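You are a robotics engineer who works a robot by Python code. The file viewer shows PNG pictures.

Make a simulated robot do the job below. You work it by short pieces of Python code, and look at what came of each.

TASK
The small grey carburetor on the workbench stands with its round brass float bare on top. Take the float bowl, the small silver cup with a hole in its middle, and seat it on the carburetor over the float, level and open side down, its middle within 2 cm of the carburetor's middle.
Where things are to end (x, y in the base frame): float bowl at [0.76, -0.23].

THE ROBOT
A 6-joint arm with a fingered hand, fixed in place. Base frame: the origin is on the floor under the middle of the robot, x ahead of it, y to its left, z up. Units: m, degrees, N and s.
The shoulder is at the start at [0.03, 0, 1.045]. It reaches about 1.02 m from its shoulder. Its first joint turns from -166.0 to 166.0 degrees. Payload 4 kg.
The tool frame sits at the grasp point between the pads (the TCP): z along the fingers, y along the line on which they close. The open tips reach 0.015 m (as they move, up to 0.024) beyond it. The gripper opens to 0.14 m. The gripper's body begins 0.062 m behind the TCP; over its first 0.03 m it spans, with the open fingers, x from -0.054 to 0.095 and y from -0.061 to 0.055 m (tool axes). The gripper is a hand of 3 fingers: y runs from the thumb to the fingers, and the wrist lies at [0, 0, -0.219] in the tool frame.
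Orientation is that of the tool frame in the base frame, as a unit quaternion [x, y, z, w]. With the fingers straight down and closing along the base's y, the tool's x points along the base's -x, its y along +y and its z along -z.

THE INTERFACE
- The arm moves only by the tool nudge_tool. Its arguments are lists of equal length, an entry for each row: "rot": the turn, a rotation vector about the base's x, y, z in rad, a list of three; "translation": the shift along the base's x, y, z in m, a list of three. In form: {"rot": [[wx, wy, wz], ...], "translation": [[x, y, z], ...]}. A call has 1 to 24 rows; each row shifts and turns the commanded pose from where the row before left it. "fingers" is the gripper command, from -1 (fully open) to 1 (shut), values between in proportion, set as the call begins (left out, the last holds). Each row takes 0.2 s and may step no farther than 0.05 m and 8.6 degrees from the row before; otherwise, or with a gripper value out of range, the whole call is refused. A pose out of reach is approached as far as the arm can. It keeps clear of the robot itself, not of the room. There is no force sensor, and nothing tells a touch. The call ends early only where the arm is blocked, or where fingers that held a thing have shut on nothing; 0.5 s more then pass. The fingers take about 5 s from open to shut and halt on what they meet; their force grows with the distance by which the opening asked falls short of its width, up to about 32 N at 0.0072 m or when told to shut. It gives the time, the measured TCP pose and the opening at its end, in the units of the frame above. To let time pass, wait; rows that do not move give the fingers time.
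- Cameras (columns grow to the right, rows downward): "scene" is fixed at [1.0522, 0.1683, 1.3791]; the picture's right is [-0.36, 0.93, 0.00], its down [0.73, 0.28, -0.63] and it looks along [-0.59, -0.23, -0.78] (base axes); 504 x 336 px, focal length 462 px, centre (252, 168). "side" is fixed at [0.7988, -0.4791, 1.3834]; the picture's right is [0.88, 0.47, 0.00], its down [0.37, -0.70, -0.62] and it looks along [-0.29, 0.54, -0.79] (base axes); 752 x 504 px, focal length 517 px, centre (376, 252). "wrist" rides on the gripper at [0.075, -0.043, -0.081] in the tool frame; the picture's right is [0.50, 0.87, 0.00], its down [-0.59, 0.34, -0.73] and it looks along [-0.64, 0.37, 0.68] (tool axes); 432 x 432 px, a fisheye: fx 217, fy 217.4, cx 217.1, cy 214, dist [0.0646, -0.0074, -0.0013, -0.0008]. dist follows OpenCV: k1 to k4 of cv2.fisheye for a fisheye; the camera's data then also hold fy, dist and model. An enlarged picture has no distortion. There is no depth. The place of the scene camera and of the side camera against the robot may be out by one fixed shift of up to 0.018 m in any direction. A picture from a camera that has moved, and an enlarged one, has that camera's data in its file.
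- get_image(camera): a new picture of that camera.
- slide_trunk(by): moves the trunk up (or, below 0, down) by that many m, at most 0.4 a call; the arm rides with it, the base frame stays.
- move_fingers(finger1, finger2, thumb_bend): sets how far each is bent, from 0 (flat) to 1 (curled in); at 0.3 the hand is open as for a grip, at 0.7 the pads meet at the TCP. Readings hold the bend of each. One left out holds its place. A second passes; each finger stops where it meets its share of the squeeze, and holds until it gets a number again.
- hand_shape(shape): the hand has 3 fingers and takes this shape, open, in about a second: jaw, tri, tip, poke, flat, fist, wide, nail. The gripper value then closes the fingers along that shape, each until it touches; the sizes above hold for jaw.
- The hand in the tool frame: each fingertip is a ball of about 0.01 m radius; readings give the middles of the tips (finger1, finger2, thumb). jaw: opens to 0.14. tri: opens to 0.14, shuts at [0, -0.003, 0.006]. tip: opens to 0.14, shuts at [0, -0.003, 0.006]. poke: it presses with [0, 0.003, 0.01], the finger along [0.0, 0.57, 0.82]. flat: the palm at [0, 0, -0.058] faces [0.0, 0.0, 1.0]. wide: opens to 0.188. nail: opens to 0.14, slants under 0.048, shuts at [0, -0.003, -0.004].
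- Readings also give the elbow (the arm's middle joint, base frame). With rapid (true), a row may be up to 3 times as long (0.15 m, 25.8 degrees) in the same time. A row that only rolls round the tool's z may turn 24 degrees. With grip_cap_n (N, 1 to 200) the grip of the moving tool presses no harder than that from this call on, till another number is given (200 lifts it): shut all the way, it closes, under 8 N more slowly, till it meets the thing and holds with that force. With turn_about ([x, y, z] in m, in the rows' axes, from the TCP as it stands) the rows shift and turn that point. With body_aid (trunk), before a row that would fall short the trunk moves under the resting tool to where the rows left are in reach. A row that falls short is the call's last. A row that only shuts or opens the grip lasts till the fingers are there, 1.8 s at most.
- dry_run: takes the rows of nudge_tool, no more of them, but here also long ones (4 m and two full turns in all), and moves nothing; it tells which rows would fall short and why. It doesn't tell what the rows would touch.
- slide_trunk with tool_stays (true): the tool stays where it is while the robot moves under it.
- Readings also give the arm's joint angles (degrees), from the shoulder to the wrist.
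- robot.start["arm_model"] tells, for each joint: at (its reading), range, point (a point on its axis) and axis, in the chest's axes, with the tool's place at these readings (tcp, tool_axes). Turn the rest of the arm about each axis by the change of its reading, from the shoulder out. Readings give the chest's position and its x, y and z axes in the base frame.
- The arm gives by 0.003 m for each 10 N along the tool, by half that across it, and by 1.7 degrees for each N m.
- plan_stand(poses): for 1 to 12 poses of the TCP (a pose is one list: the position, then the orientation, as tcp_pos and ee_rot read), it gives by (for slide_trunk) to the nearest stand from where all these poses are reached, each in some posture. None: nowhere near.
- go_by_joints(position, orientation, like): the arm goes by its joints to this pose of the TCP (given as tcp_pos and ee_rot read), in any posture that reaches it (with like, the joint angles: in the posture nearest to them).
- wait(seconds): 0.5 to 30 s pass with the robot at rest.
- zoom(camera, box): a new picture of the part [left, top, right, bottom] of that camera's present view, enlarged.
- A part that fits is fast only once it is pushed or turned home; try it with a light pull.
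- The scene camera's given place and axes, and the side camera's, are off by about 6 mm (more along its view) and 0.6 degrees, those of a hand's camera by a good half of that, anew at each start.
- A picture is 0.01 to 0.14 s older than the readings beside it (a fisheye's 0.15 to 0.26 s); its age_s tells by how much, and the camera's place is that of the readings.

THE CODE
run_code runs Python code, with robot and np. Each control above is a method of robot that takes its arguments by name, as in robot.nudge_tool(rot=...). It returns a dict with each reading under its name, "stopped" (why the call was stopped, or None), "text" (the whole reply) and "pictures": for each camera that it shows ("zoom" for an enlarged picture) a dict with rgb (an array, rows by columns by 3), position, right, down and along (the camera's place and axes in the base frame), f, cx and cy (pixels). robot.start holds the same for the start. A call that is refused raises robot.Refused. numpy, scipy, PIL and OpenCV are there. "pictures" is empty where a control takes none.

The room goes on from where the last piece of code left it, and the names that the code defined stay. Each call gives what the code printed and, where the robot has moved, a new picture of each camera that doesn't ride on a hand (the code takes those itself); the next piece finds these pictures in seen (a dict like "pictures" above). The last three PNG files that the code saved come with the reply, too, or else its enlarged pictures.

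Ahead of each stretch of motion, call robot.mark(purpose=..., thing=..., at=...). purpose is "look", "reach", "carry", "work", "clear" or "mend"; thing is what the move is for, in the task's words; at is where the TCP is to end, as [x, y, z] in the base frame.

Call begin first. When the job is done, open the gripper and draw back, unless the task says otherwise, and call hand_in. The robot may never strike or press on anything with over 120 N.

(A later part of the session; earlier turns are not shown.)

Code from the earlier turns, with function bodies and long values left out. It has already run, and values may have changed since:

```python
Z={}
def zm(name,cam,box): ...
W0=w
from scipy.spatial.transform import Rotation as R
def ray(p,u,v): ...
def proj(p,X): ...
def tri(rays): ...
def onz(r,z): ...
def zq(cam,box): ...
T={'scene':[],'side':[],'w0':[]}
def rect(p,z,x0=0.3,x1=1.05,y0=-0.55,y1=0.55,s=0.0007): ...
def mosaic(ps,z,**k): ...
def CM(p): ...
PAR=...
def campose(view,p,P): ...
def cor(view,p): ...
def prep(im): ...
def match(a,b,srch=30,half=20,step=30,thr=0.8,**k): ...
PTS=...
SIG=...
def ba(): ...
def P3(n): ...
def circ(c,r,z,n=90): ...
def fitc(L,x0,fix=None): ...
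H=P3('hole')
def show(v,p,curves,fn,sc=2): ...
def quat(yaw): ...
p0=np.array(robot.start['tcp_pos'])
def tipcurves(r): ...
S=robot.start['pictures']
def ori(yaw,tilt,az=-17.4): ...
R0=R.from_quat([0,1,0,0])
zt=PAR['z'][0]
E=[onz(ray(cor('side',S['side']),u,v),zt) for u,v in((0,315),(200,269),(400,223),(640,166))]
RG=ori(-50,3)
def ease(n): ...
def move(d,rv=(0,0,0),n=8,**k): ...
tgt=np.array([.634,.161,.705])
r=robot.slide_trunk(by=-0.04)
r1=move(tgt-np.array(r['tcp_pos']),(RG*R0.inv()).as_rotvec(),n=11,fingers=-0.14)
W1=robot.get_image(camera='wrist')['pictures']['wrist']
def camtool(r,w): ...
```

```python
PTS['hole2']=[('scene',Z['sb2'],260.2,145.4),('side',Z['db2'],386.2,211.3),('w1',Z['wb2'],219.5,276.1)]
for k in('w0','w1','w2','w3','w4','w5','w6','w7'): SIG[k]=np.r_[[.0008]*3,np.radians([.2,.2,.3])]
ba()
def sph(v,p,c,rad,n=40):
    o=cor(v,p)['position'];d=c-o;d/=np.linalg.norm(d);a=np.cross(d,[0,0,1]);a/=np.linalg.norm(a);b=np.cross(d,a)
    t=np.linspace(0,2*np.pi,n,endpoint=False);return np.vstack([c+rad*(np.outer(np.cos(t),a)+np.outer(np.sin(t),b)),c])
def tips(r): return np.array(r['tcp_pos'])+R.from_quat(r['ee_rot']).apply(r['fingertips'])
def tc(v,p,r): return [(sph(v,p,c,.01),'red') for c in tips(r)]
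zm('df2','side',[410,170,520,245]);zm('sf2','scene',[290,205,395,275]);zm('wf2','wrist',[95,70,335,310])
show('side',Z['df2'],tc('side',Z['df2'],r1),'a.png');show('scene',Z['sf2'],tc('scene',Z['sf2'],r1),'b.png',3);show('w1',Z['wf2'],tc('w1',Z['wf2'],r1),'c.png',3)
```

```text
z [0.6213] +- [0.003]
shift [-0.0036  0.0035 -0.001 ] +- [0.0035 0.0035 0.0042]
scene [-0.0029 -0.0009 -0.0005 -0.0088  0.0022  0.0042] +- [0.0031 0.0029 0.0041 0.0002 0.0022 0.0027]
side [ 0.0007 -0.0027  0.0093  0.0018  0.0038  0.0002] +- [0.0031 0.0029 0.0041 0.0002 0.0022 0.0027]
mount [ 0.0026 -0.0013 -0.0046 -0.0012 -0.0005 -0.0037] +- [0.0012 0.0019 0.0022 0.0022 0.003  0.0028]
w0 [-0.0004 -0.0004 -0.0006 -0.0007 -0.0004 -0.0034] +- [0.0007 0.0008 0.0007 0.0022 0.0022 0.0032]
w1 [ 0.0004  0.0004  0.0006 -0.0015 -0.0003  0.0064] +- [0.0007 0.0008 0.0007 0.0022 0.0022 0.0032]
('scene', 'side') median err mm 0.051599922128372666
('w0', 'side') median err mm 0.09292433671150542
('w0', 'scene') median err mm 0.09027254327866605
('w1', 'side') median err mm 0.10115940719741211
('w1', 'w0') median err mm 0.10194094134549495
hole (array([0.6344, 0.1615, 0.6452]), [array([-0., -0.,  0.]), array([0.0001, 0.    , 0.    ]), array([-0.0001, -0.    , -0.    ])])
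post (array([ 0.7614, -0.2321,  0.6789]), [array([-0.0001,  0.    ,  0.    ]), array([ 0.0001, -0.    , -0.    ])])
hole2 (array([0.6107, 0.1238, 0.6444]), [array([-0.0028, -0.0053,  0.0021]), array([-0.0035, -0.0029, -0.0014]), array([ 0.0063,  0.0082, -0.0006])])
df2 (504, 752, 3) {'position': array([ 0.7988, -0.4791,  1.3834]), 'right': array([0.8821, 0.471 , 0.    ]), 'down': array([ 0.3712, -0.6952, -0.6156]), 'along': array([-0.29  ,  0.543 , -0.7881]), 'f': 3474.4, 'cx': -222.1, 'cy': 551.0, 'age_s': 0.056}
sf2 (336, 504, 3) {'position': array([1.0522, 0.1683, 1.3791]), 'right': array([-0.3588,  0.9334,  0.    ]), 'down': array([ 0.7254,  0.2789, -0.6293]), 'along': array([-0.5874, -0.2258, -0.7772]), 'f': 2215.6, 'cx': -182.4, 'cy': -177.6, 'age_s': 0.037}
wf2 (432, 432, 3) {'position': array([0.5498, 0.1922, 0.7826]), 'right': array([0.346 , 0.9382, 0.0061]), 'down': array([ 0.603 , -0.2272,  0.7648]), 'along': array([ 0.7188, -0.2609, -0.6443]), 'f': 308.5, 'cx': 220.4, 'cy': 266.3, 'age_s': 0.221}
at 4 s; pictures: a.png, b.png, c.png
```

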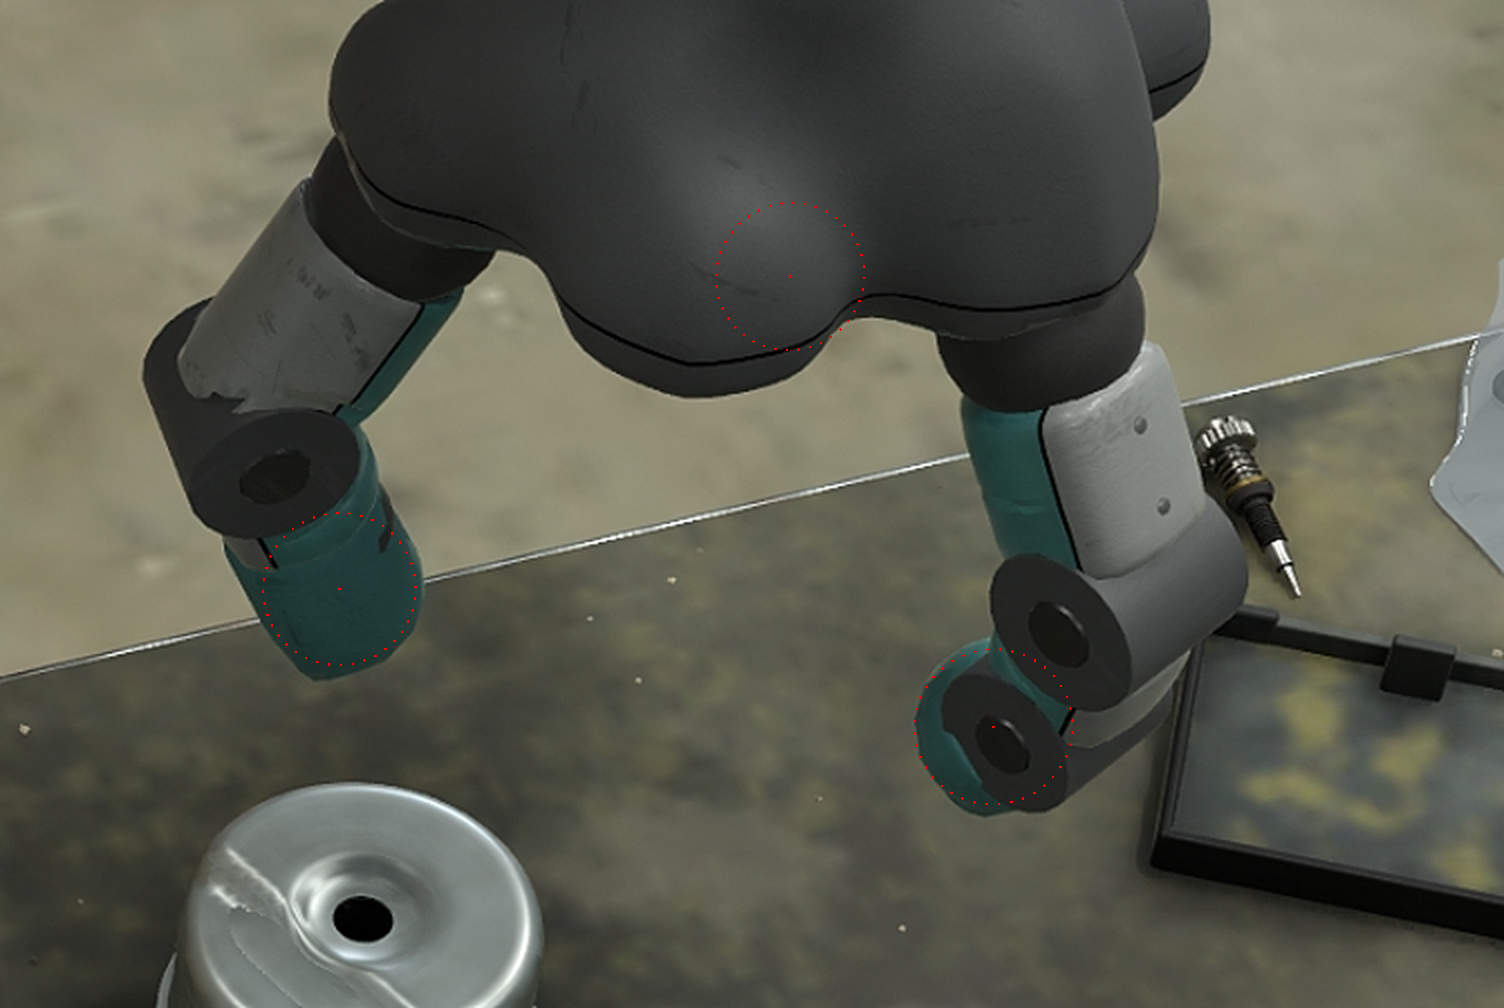

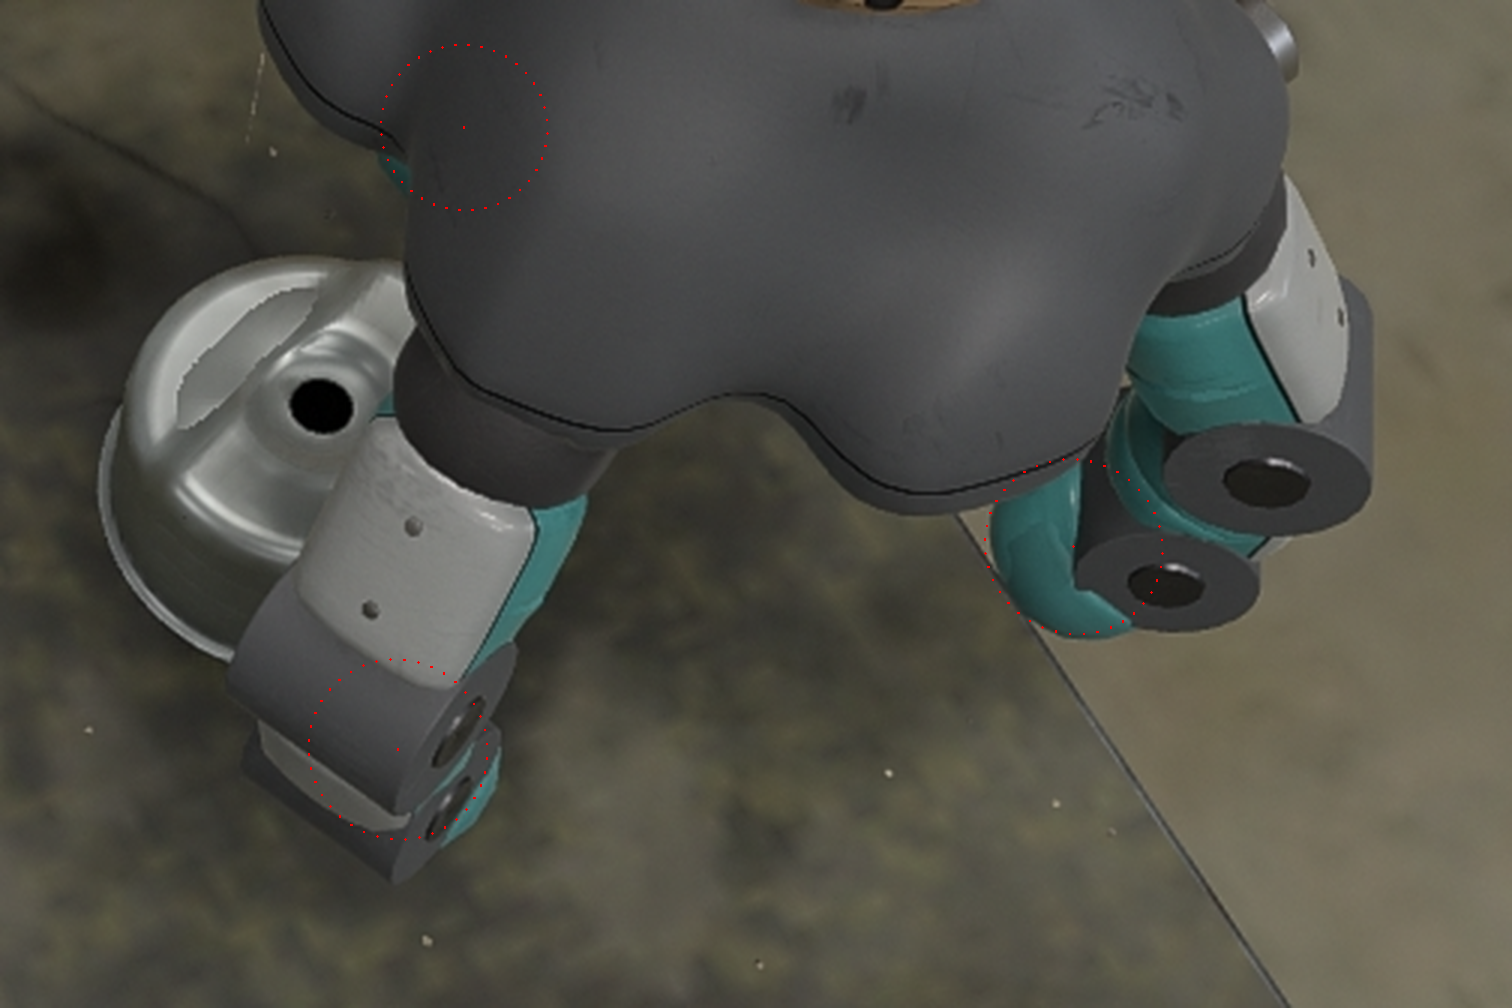

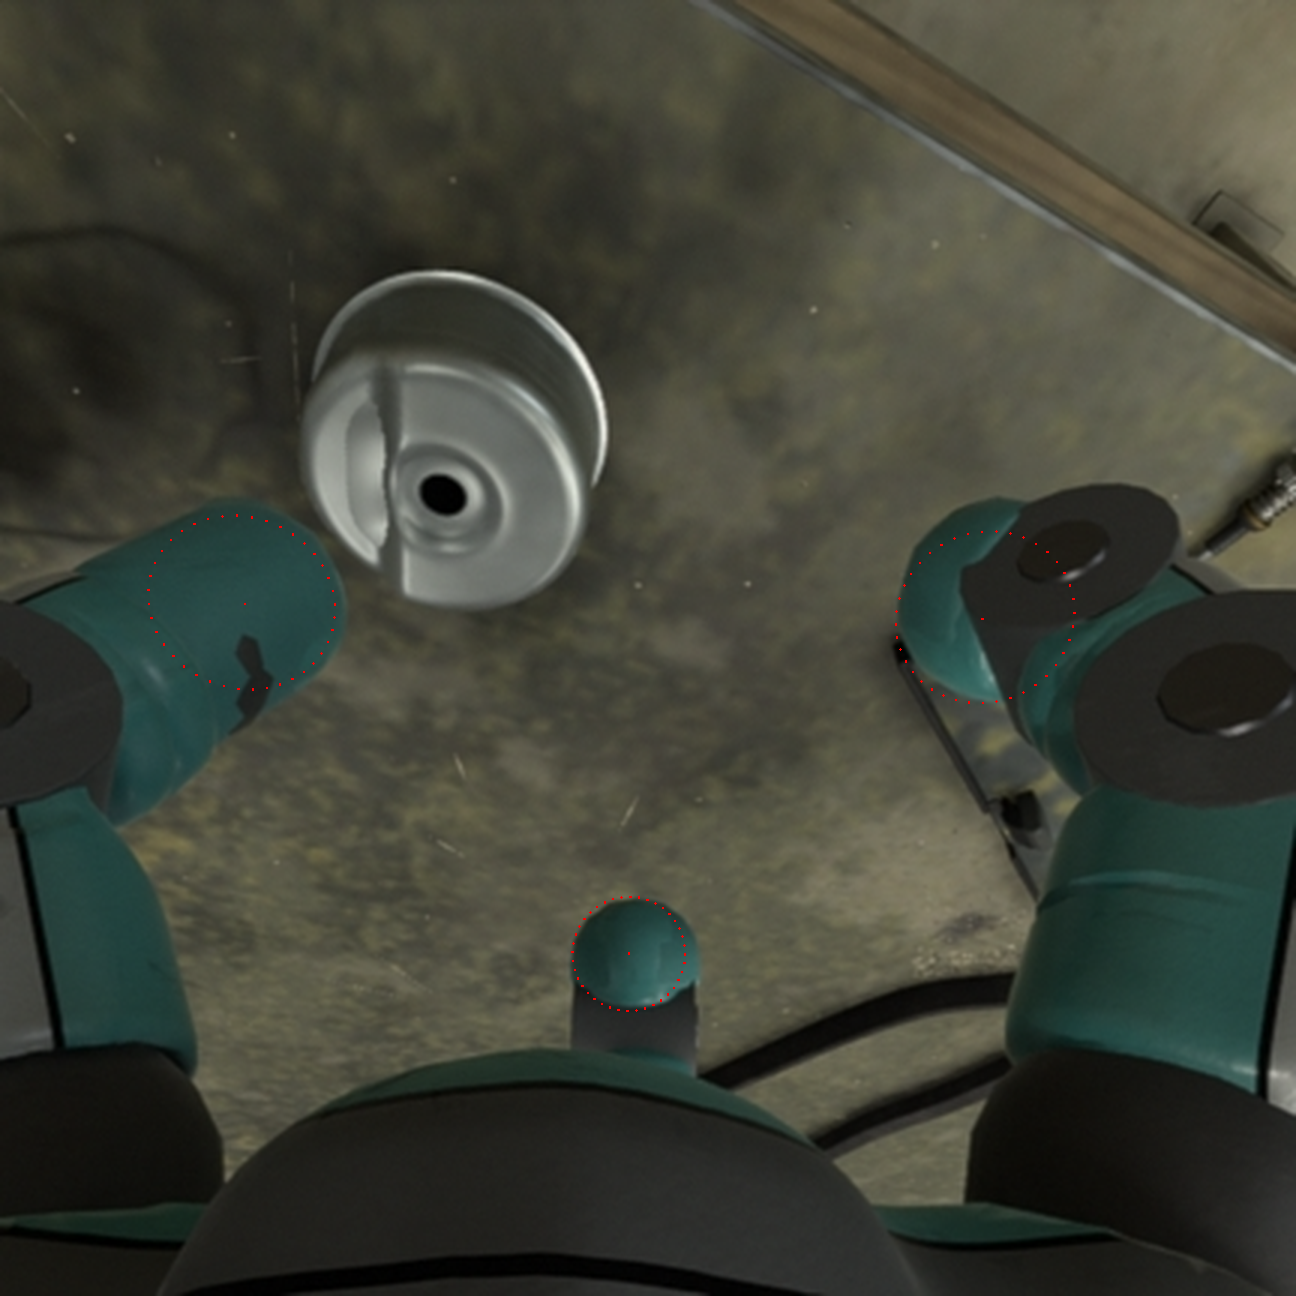

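```python
r2=robot.wait(seconds=0.7);print(r2['text'])
zm('df3','side',[385,215,475,275]);zm('sf3','scene',[260,200,350,260]);zm('wf3','wrist',[95,70,225,200])
show('side',Z['df3'],[],'a.png',1);show('scene',Z['sf3'],[],'b.png',2);show('w1',Z['wf3'],[],'c.png',2)
```

```text
time_s: 4.5
tcp_pos: [0.6337, 0.1599, 0.7051]
ee_rot: [0.424, 0.905, 0.004, 0.021]
finger_gap: 0.0787
shape: jaw
bend: [0.47, 0.47, 0.48]
fingertips: [[0.0425, 0.0254, 0.0058], [-0.0429, 0.0247, 0.0065], [-0.0001, -0.0506, 0.006]]
joint angles: [-15.3, 59.4, 0.0, 142.8, -1.3, 87.7, -24.4]
elbow: [0.3324, 0.0836, 1.1912]
trunk travel left (down, up): [-0.005, 0.585]
chest position: [0.0001, -0.0007, 1.0052]
chest axes: [[1.0, 0.0, -0.0003], [0.0, 1.0, -0.0001], [0.0003, 0.0001, 1.0]]
df3 (504, 752, 3) {'position': array([ 0.7988, -0.4791,  1.3834]), 'right': array([0.8821, 0.471 , 0.    ]), 'down': array([ 0.3712, -0.6952, -0.6156]), 'along': array([-0.29  ,  0.543 , -0.7881]), 'f': 4320.0, 'cx': -75.2, 'cy': 310.5, 'age_s': 0.091}
sf3 (336, 504, 3) {'position': array([1.0522, 0.1683, 1.3791]), 'right': array([-0.3588,  0.9334,  0.    ]), 'down': array([ 0.7254,  0.2789, -0.6293]), 'along': array([-0.5874, -0.2258, -0.7772]), 'f': 2584.8, 'cx': -44.8, 'cy': -179.2, 'age_s': 0.072}
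wf3 (432, 432, 3) {'position': array([0.5498, 0.1922, 0.7827]), 'right': array([0.346 , 0.9382, 0.006 ]), 'down': array([ 0.603 , -0.2272,  0.7647]), 'along': array([ 0.7188, -0.2609, -0.6443]), 'f': 555.7, 'cx': 402.9, 'cy': 467.6, 'age_s': 0.222}
at 4 s; pictures: scene, side, a.png, b.png, c.png
```

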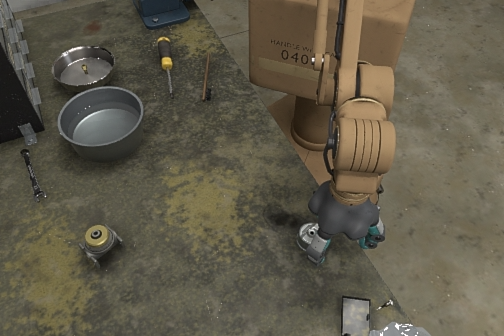

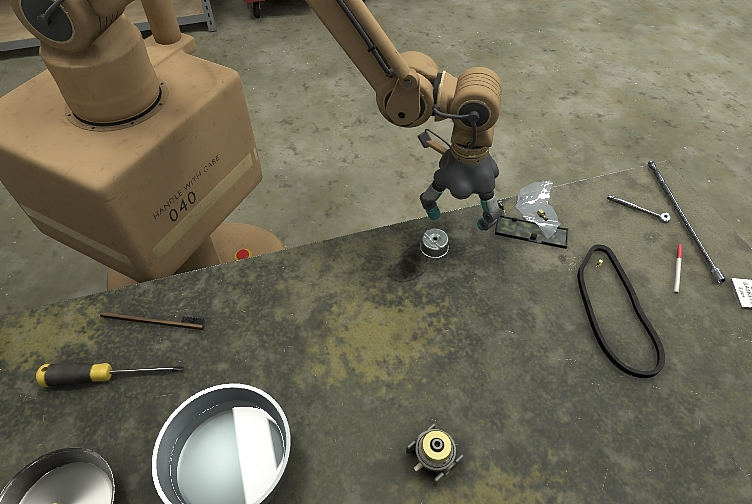

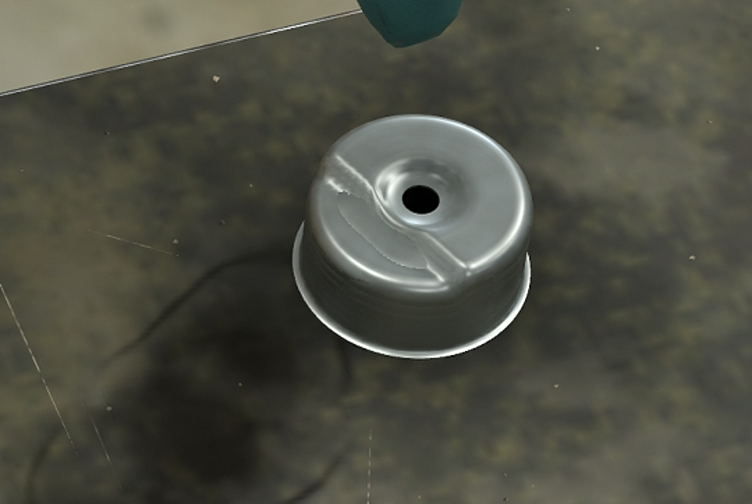

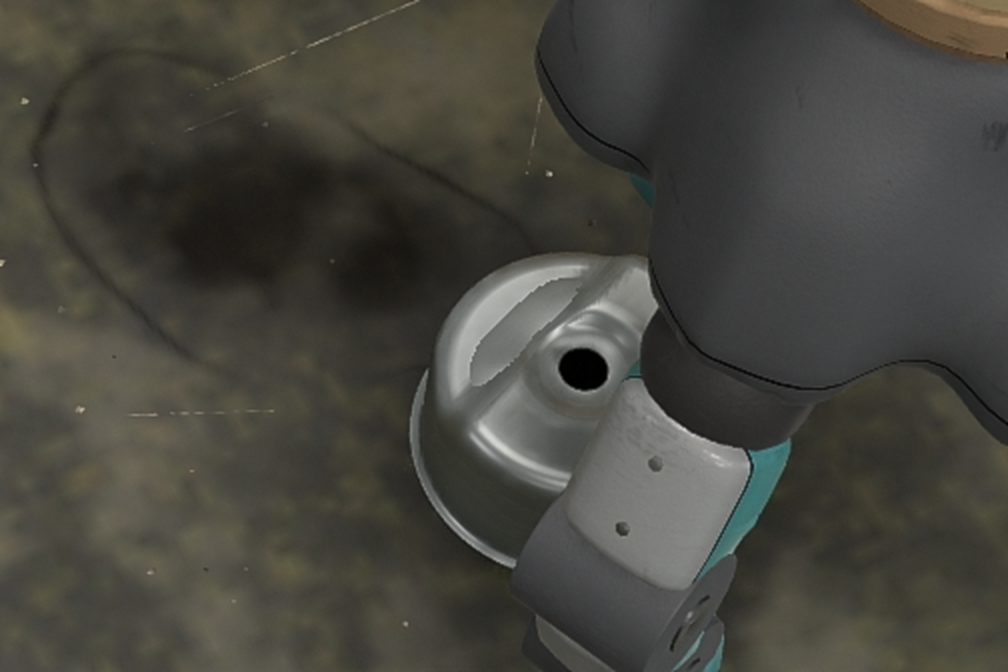

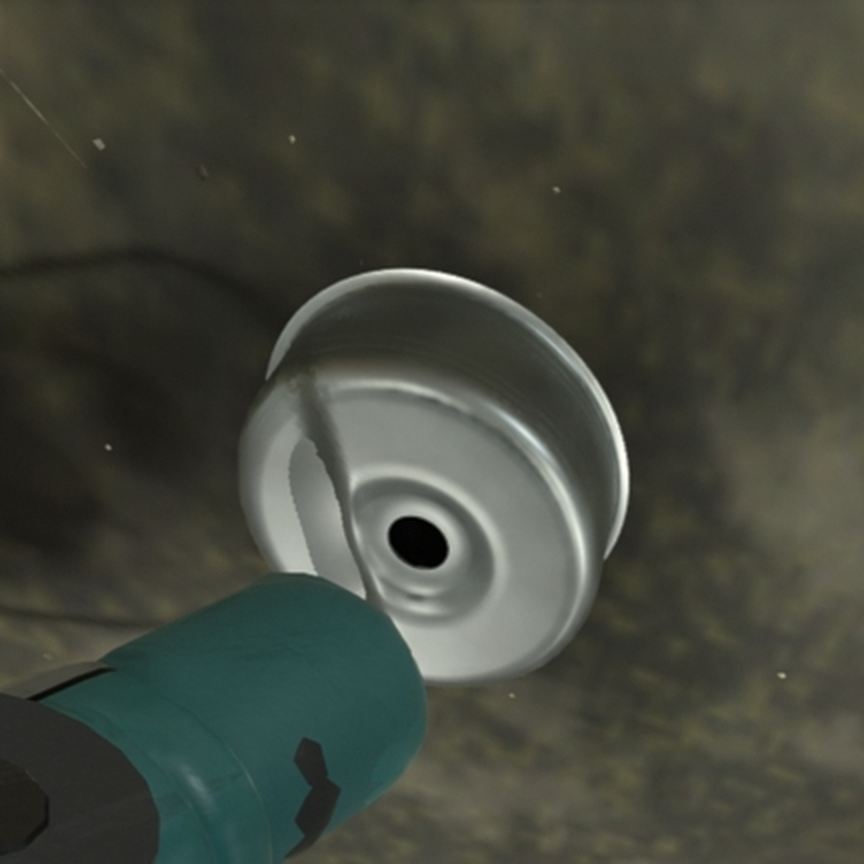

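```python
T['w1']=[zq('wrist',b) for b in([20,30,140,150],[100,20,220,140],[180,60,300,180],[120,150,220,250],[200,150,300,250])]
match('w1','side',step=15,srch=8,half=16);match('w1','w0',step=15,srch=8,half=16)
PTS['hole2']=[('scene',Z['sf3'],292,184.8),('side',Z['df3'],421,200),('w1',Z['wf3'],209.4,271.6)]
ba()
```

```text
w1 side 354
w1 w0 302
z [0.6209] +- [0.003]
shift [-0.0031  0.0041 -0.0008] +- [0.0035 0.0035 0.0042]
scene [-0.0024 -0.0011 -0.0008 -0.0088  0.0013  0.003 ] +- [0.0031 0.0029 0.0041 0.0002 0.0022 0.0027]
side [ 0.0009 -0.0022  0.0087  0.0019  0.0029 -0.001 ] +- [0.0031 0.0029 0.0041 0.0002 0.0022 0.0027]
mount [ 0.0032 -0.0014 -0.0048 -0.001  -0.0018 -0.0026] +- [0.0012 0.0019 0.0022 0.0022 0.003  0.0028]
w0 [-0.0005 -0.0004 -0.0006 -0.0005 -0.0005 -0.0003] +- [0.0007 0.0008 0.0007 0.0022 0.0022 0.0032]
w1 [ 0.0005  0.0004  0.0006 -0.0014 -0.      0.0007] +- [0.0007 0.0008 0.0007 0.0022 0.0022 0.0032]
('scene', 'side') median err mm 0.05150295046441748
('w0', 'side') median err mm 0.09271596484058968
('w0', 'scene') median err mm 0.08967265461421278
('w1', 'side') median err mm 0.09069703726354787
('w1', 'w0') median err mm 0.10179501054017065
hole (array([0.6342, 0.1621, 0.6447]), [array([-0., -0.,  0.]), array([0.0001, 0.    , 0.    ]), array([-0.0001, -0.    , -0.    ])])
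post (array([ 0.7619, -0.2318,  0.6786]), [array([-0.0001,  0.    ,  0.    ]), array([ 0.0001, -0.    , -0.    ])])
hole2 (array([0.6066, 0.1184, 0.6447]), [array([-0.,  0.,  0.]), array([ 0., -0., -0.]), array([ 0., -0.,  0.])])
at 4 s; pictures: 076_zoom.png, 077_zoom.png, 078_zoom.png
```

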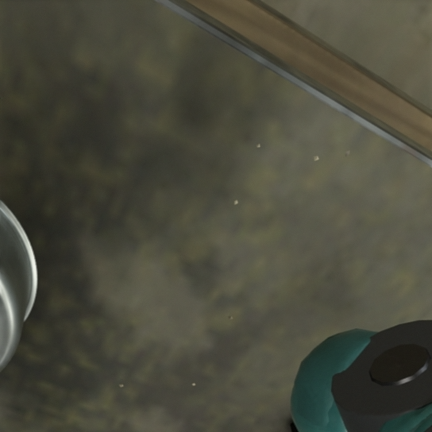

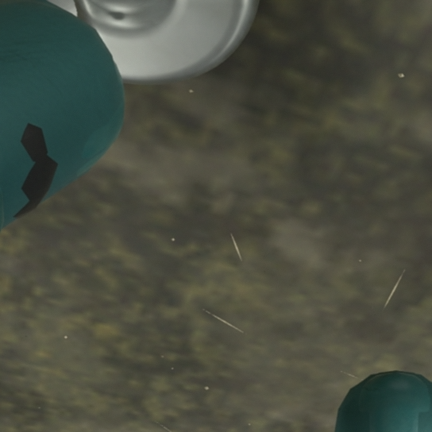

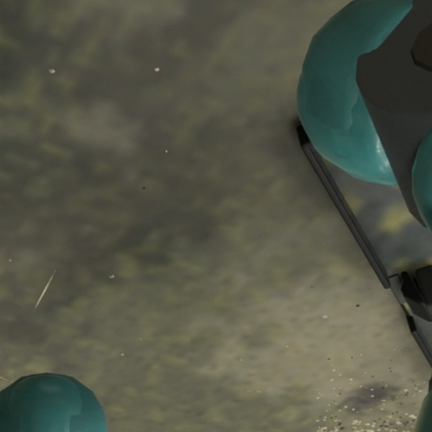

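```python
B=P3('hole2');zt=PAR['z'][0]
def sm(t): t=np.clip(t,0,1);return t*t*(3-2*t)
def path(P,**k):
    d=np.diff(P,axis=0);r=robot.nudge_tool(rot=[[0,0,0]]*len(d),translation=d.tolist(),**k);print(r['text']);return r
cur=np.array([.6340,.1604,.7047]);G=np.array([B[0]-.0003,B[1]+.0001,zt+.0212])
t=np.linspace(0,1,10);d=G-cur
P=np.stack([d[0]*sm(t/.55),d[1]*sm(t/.55),d[2]*sm(t**1.2)],1);print(P+cur)
robot.mark(purpose='reach',thing='float bowl',at=G.tolist())
r3=path(P)
zm('wf4','wrist',[95,90,335,330]);zm('df4','side',[390,205,480,265]);zm('sf4','scene',[260,200,365,270])
show('side',Z['df4'],tc('side',Z['df4'],r3),'a.png');show('scene',Z['sf4'],tc('scene',Z['sf4'],r3),'b.png',2);show('w2',Z['wf4'],tc('w2',Z['wf4'],r3)+[(circ(B,.0265,zt+.0009),'cyan')],'c.png',3)
```

```text
[[0.634  0.1604 0.7047]
 [0.6311 0.156  0.7038]
 [0.6241 0.1454 0.7002]
 [0.6158 0.1329 0.6936]
 [0.6089 0.1225 0.6846]
 [0.6063 0.1185 0.674 ]
 [0.6063 0.1185 0.6628]
 [0.6063 0.1185 0.6526]
 [0.6063 0.1185 0.6451]
 [0.6063 0.1185 0.6421]]
time_s: 6.7
tcp_pos: [0.6071, 0.1179, 0.6416]
ee_rot: [0.424, 0.905, 0.004, 0.021]
finger_gap: 0.0787
shape: jaw
bend: [0.47, 0.47, 0.48]
fingertips: [[0.0425, 0.0254, 0.0058], [-0.0429, 0.0247, 0.0065], [-0.0001, -0.0506, 0.006]]
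joint angles: [-12.1, 64.8, 0.0, 153.4, -1.2, 87.6, -27.7]
elbow: [0.3517, 0.0683, 1.1598]
joints allow a turn about the tool's z of: [200.0, -140.0]
trunk travel left (down, up): [-0.005, 0.585]
chest position: [0.0001, -0.0007, 1.0052]
chest axes: [[1.0, 0.0, -0.0003], [0.0, 1.0, -0.0001], [0.0003, 0.0001, 1.0]]
wf4 (432, 432, 3) {'position': array([0.5215, 0.1502, 0.7193]), 'right': array([0.3444, 0.9389, 0.0029]), 'down': array([ 0.6035, -0.2237,  0.7654]), 'along': array([ 0.7192, -0.2618, -0.6436]), 'f': 321.8, 'cx': 220.4, 'cy': 224.5, 'age_s': 0.227}
df4 (504, 752, 3) {'position': array([ 0.7988, -0.4791,  1.3834]), 'right': array([0.8821, 0.471 , 0.    ]), 'down': array([ 0.3712, -0.6952, -0.6156]), 'along': array([-0.29  ,  0.543 , -0.7881]), 'f': 4320.0, 'cx': -117.0, 'cy': 394.0, 'age_s': 0.096}
sf4 (336, 504, 3) {'position': array([1.0522, 0.1683, 1.3791]), 'right': array([-0.3588,  0.9334,  0.    ]), 'down': array([ 0.7254,  0.2789, -0.6293]), 'along': array([-0.5874, -0.2258, -0.7772]), 'f': 2215.6, 'cx': -38.4, 'cy': -153.6, 'age_s': 0.077}
at 7 s; pictures: scene, side, a.png, b.png, c.png
```

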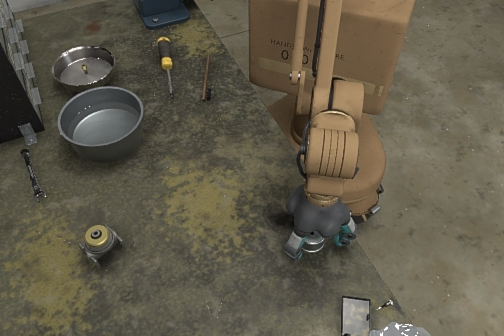

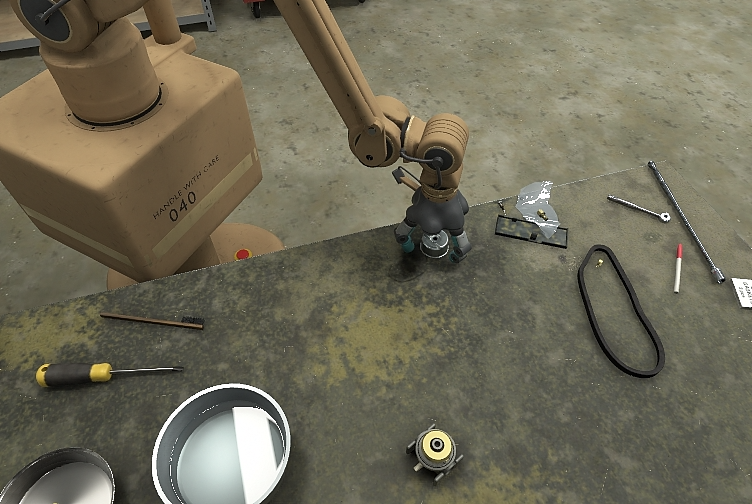

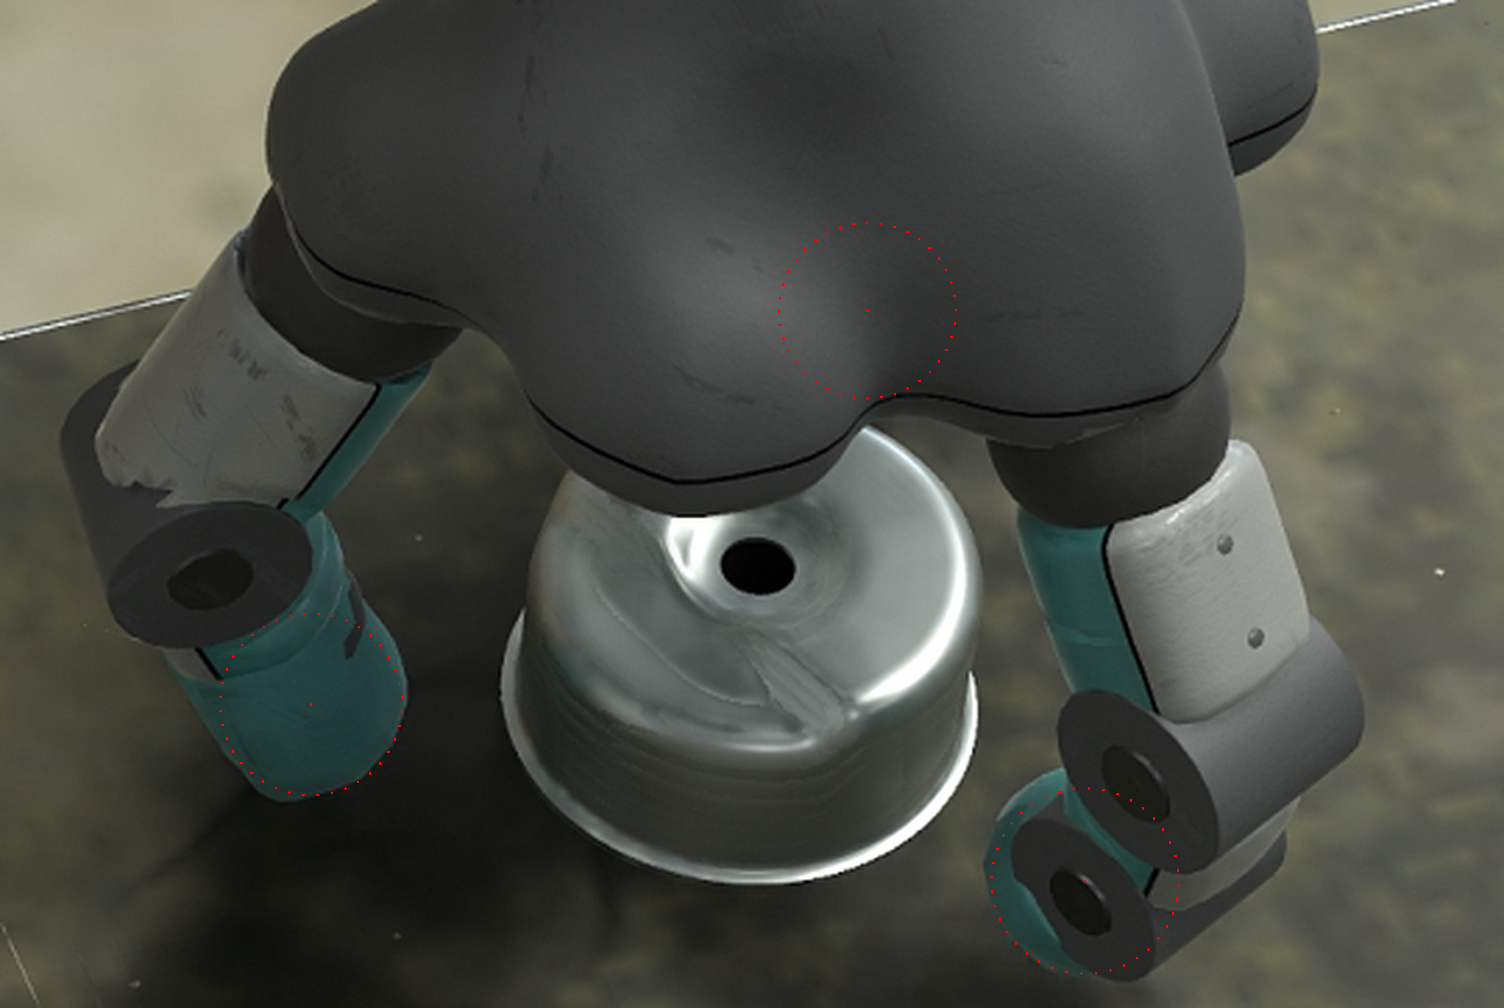

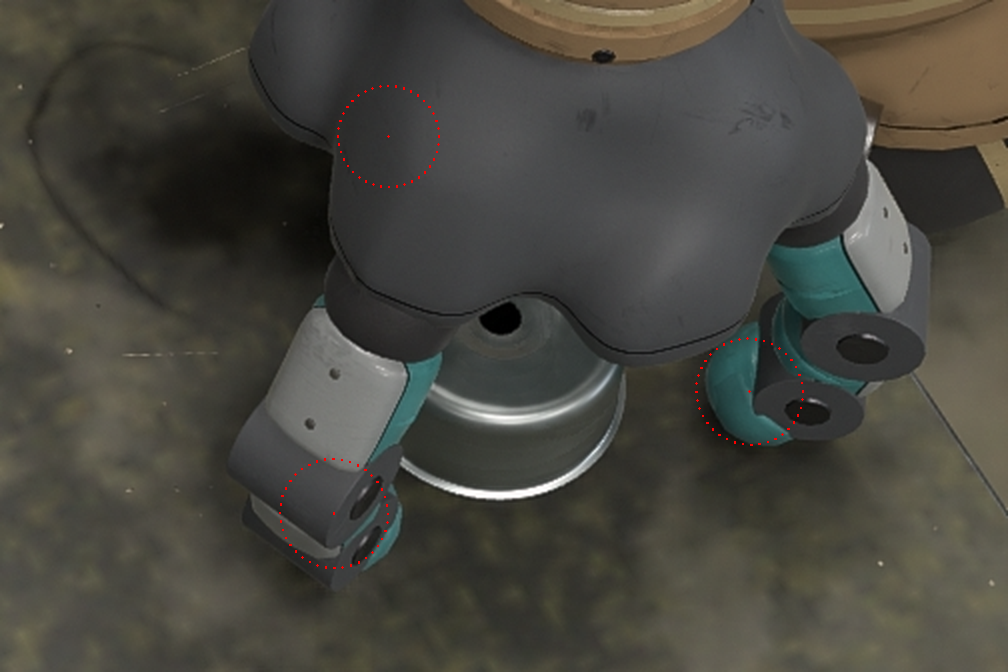

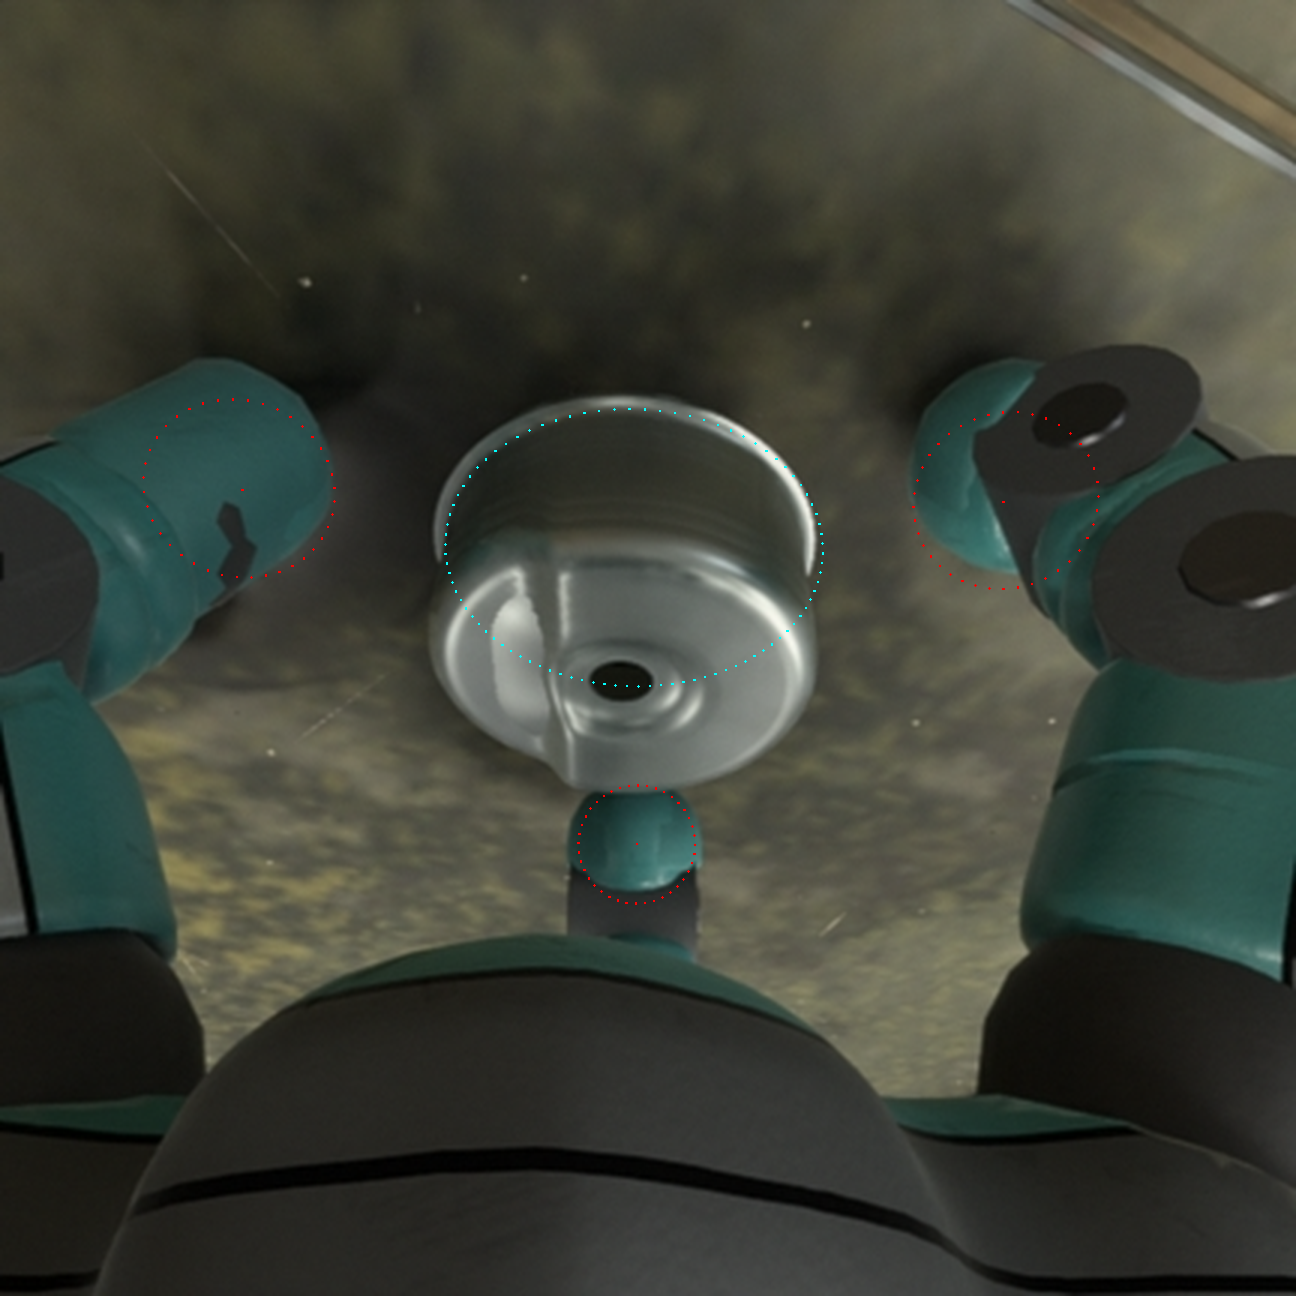

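```python
r4=robot.nudge_tool(rot=[[0,0,0]],translation=[[0,0,0]],fingers=1,grip_cap_n=10);print(r4['text'])
zm('wf5','wrist',[145,135,285,275]);zm('df5','side',[390,205,480,265]);zm('sf5','scene',[260,200,365,270])
cv=[(circ(B,.0265,zt+.0009),'cyan'),(B[None],'red')]
show('side',Z['df5'],cv,'a.png');show('scene',Z['sf5'],cv,'b.png',2);show('w2',Z['wf5'],[],'c.png',2)
```

```text
time_s: 8.6
tcp_pos: [0.6072, 0.1178, 0.6416]
ee_rot: [0.424, 0.905, 0.004, 0.021]
finger_gap: 0.0448
shape: jaw
bend: [0.57, 0.57, 0.58]
fingertips: [[0.0288, 0.0175, 0.0049], [-0.0292, 0.0171, 0.0053], [-0.0001, -0.0309, 0.0049]]
joint angles: [-12.0, 64.8, 0.0, 153.4, -1.2, 87.6, -27.7]
elbow: [0.3517, 0.0683, 1.1598]
joints allow a turn about the tool's z of: [200.0, -140.0]
trunk travel left (down, up): [-0.005, 0.585]
chest position: [0.0001, -0.0007, 1.0051]
chest axes: [[1.0, 0.0, -0.0003], [0.0, 1.0, -0.0001], [0.0003, 0.0001, 1.0]]
wf5 (432, 432, 3) {'position': array([0.5215, 0.1501, 0.7193]), 'right': array([0.3444, 0.9389, 0.0029]), 'down': array([ 0.6035, -0.2238,  0.7653]), 'along': array([ 0.7191, -0.2618, -0.6437]), 'f': 626.5, 'cx': 222.7, 'cy': 244.9, 'age_s': 0.215}
df5 (504, 752, 3) {'position': array([ 0.7988, -0.4791,  1.3834]), 'right': array([0.8821, 0.471 , 0.    ]), 'down': array([ 0.3712, -0.6952, -0.6156]), 'along': array([-0.29  ,  0.543 , -0.7881]), 'f': 4320.0, 'cx': -117.0, 'cy': 394.0, 'age_s': 0.05}
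sf5 (336, 504, 3) {'position': array([1.0522, 0.1683, 1.3791]), 'right': array([-0.3588,  0.9334,  0.    ]), 'down': array([ 0.7254,  0.2789, -0.6293]), 'along': array([-0.5874, -0.2258, -0.7772]), 'f': 2215.6, 'cx': -38.4, 'cy': -153.6, 'age_s': 0.098}
at 9 s; pictures: scene, side, a.png, b.png, c.png
```

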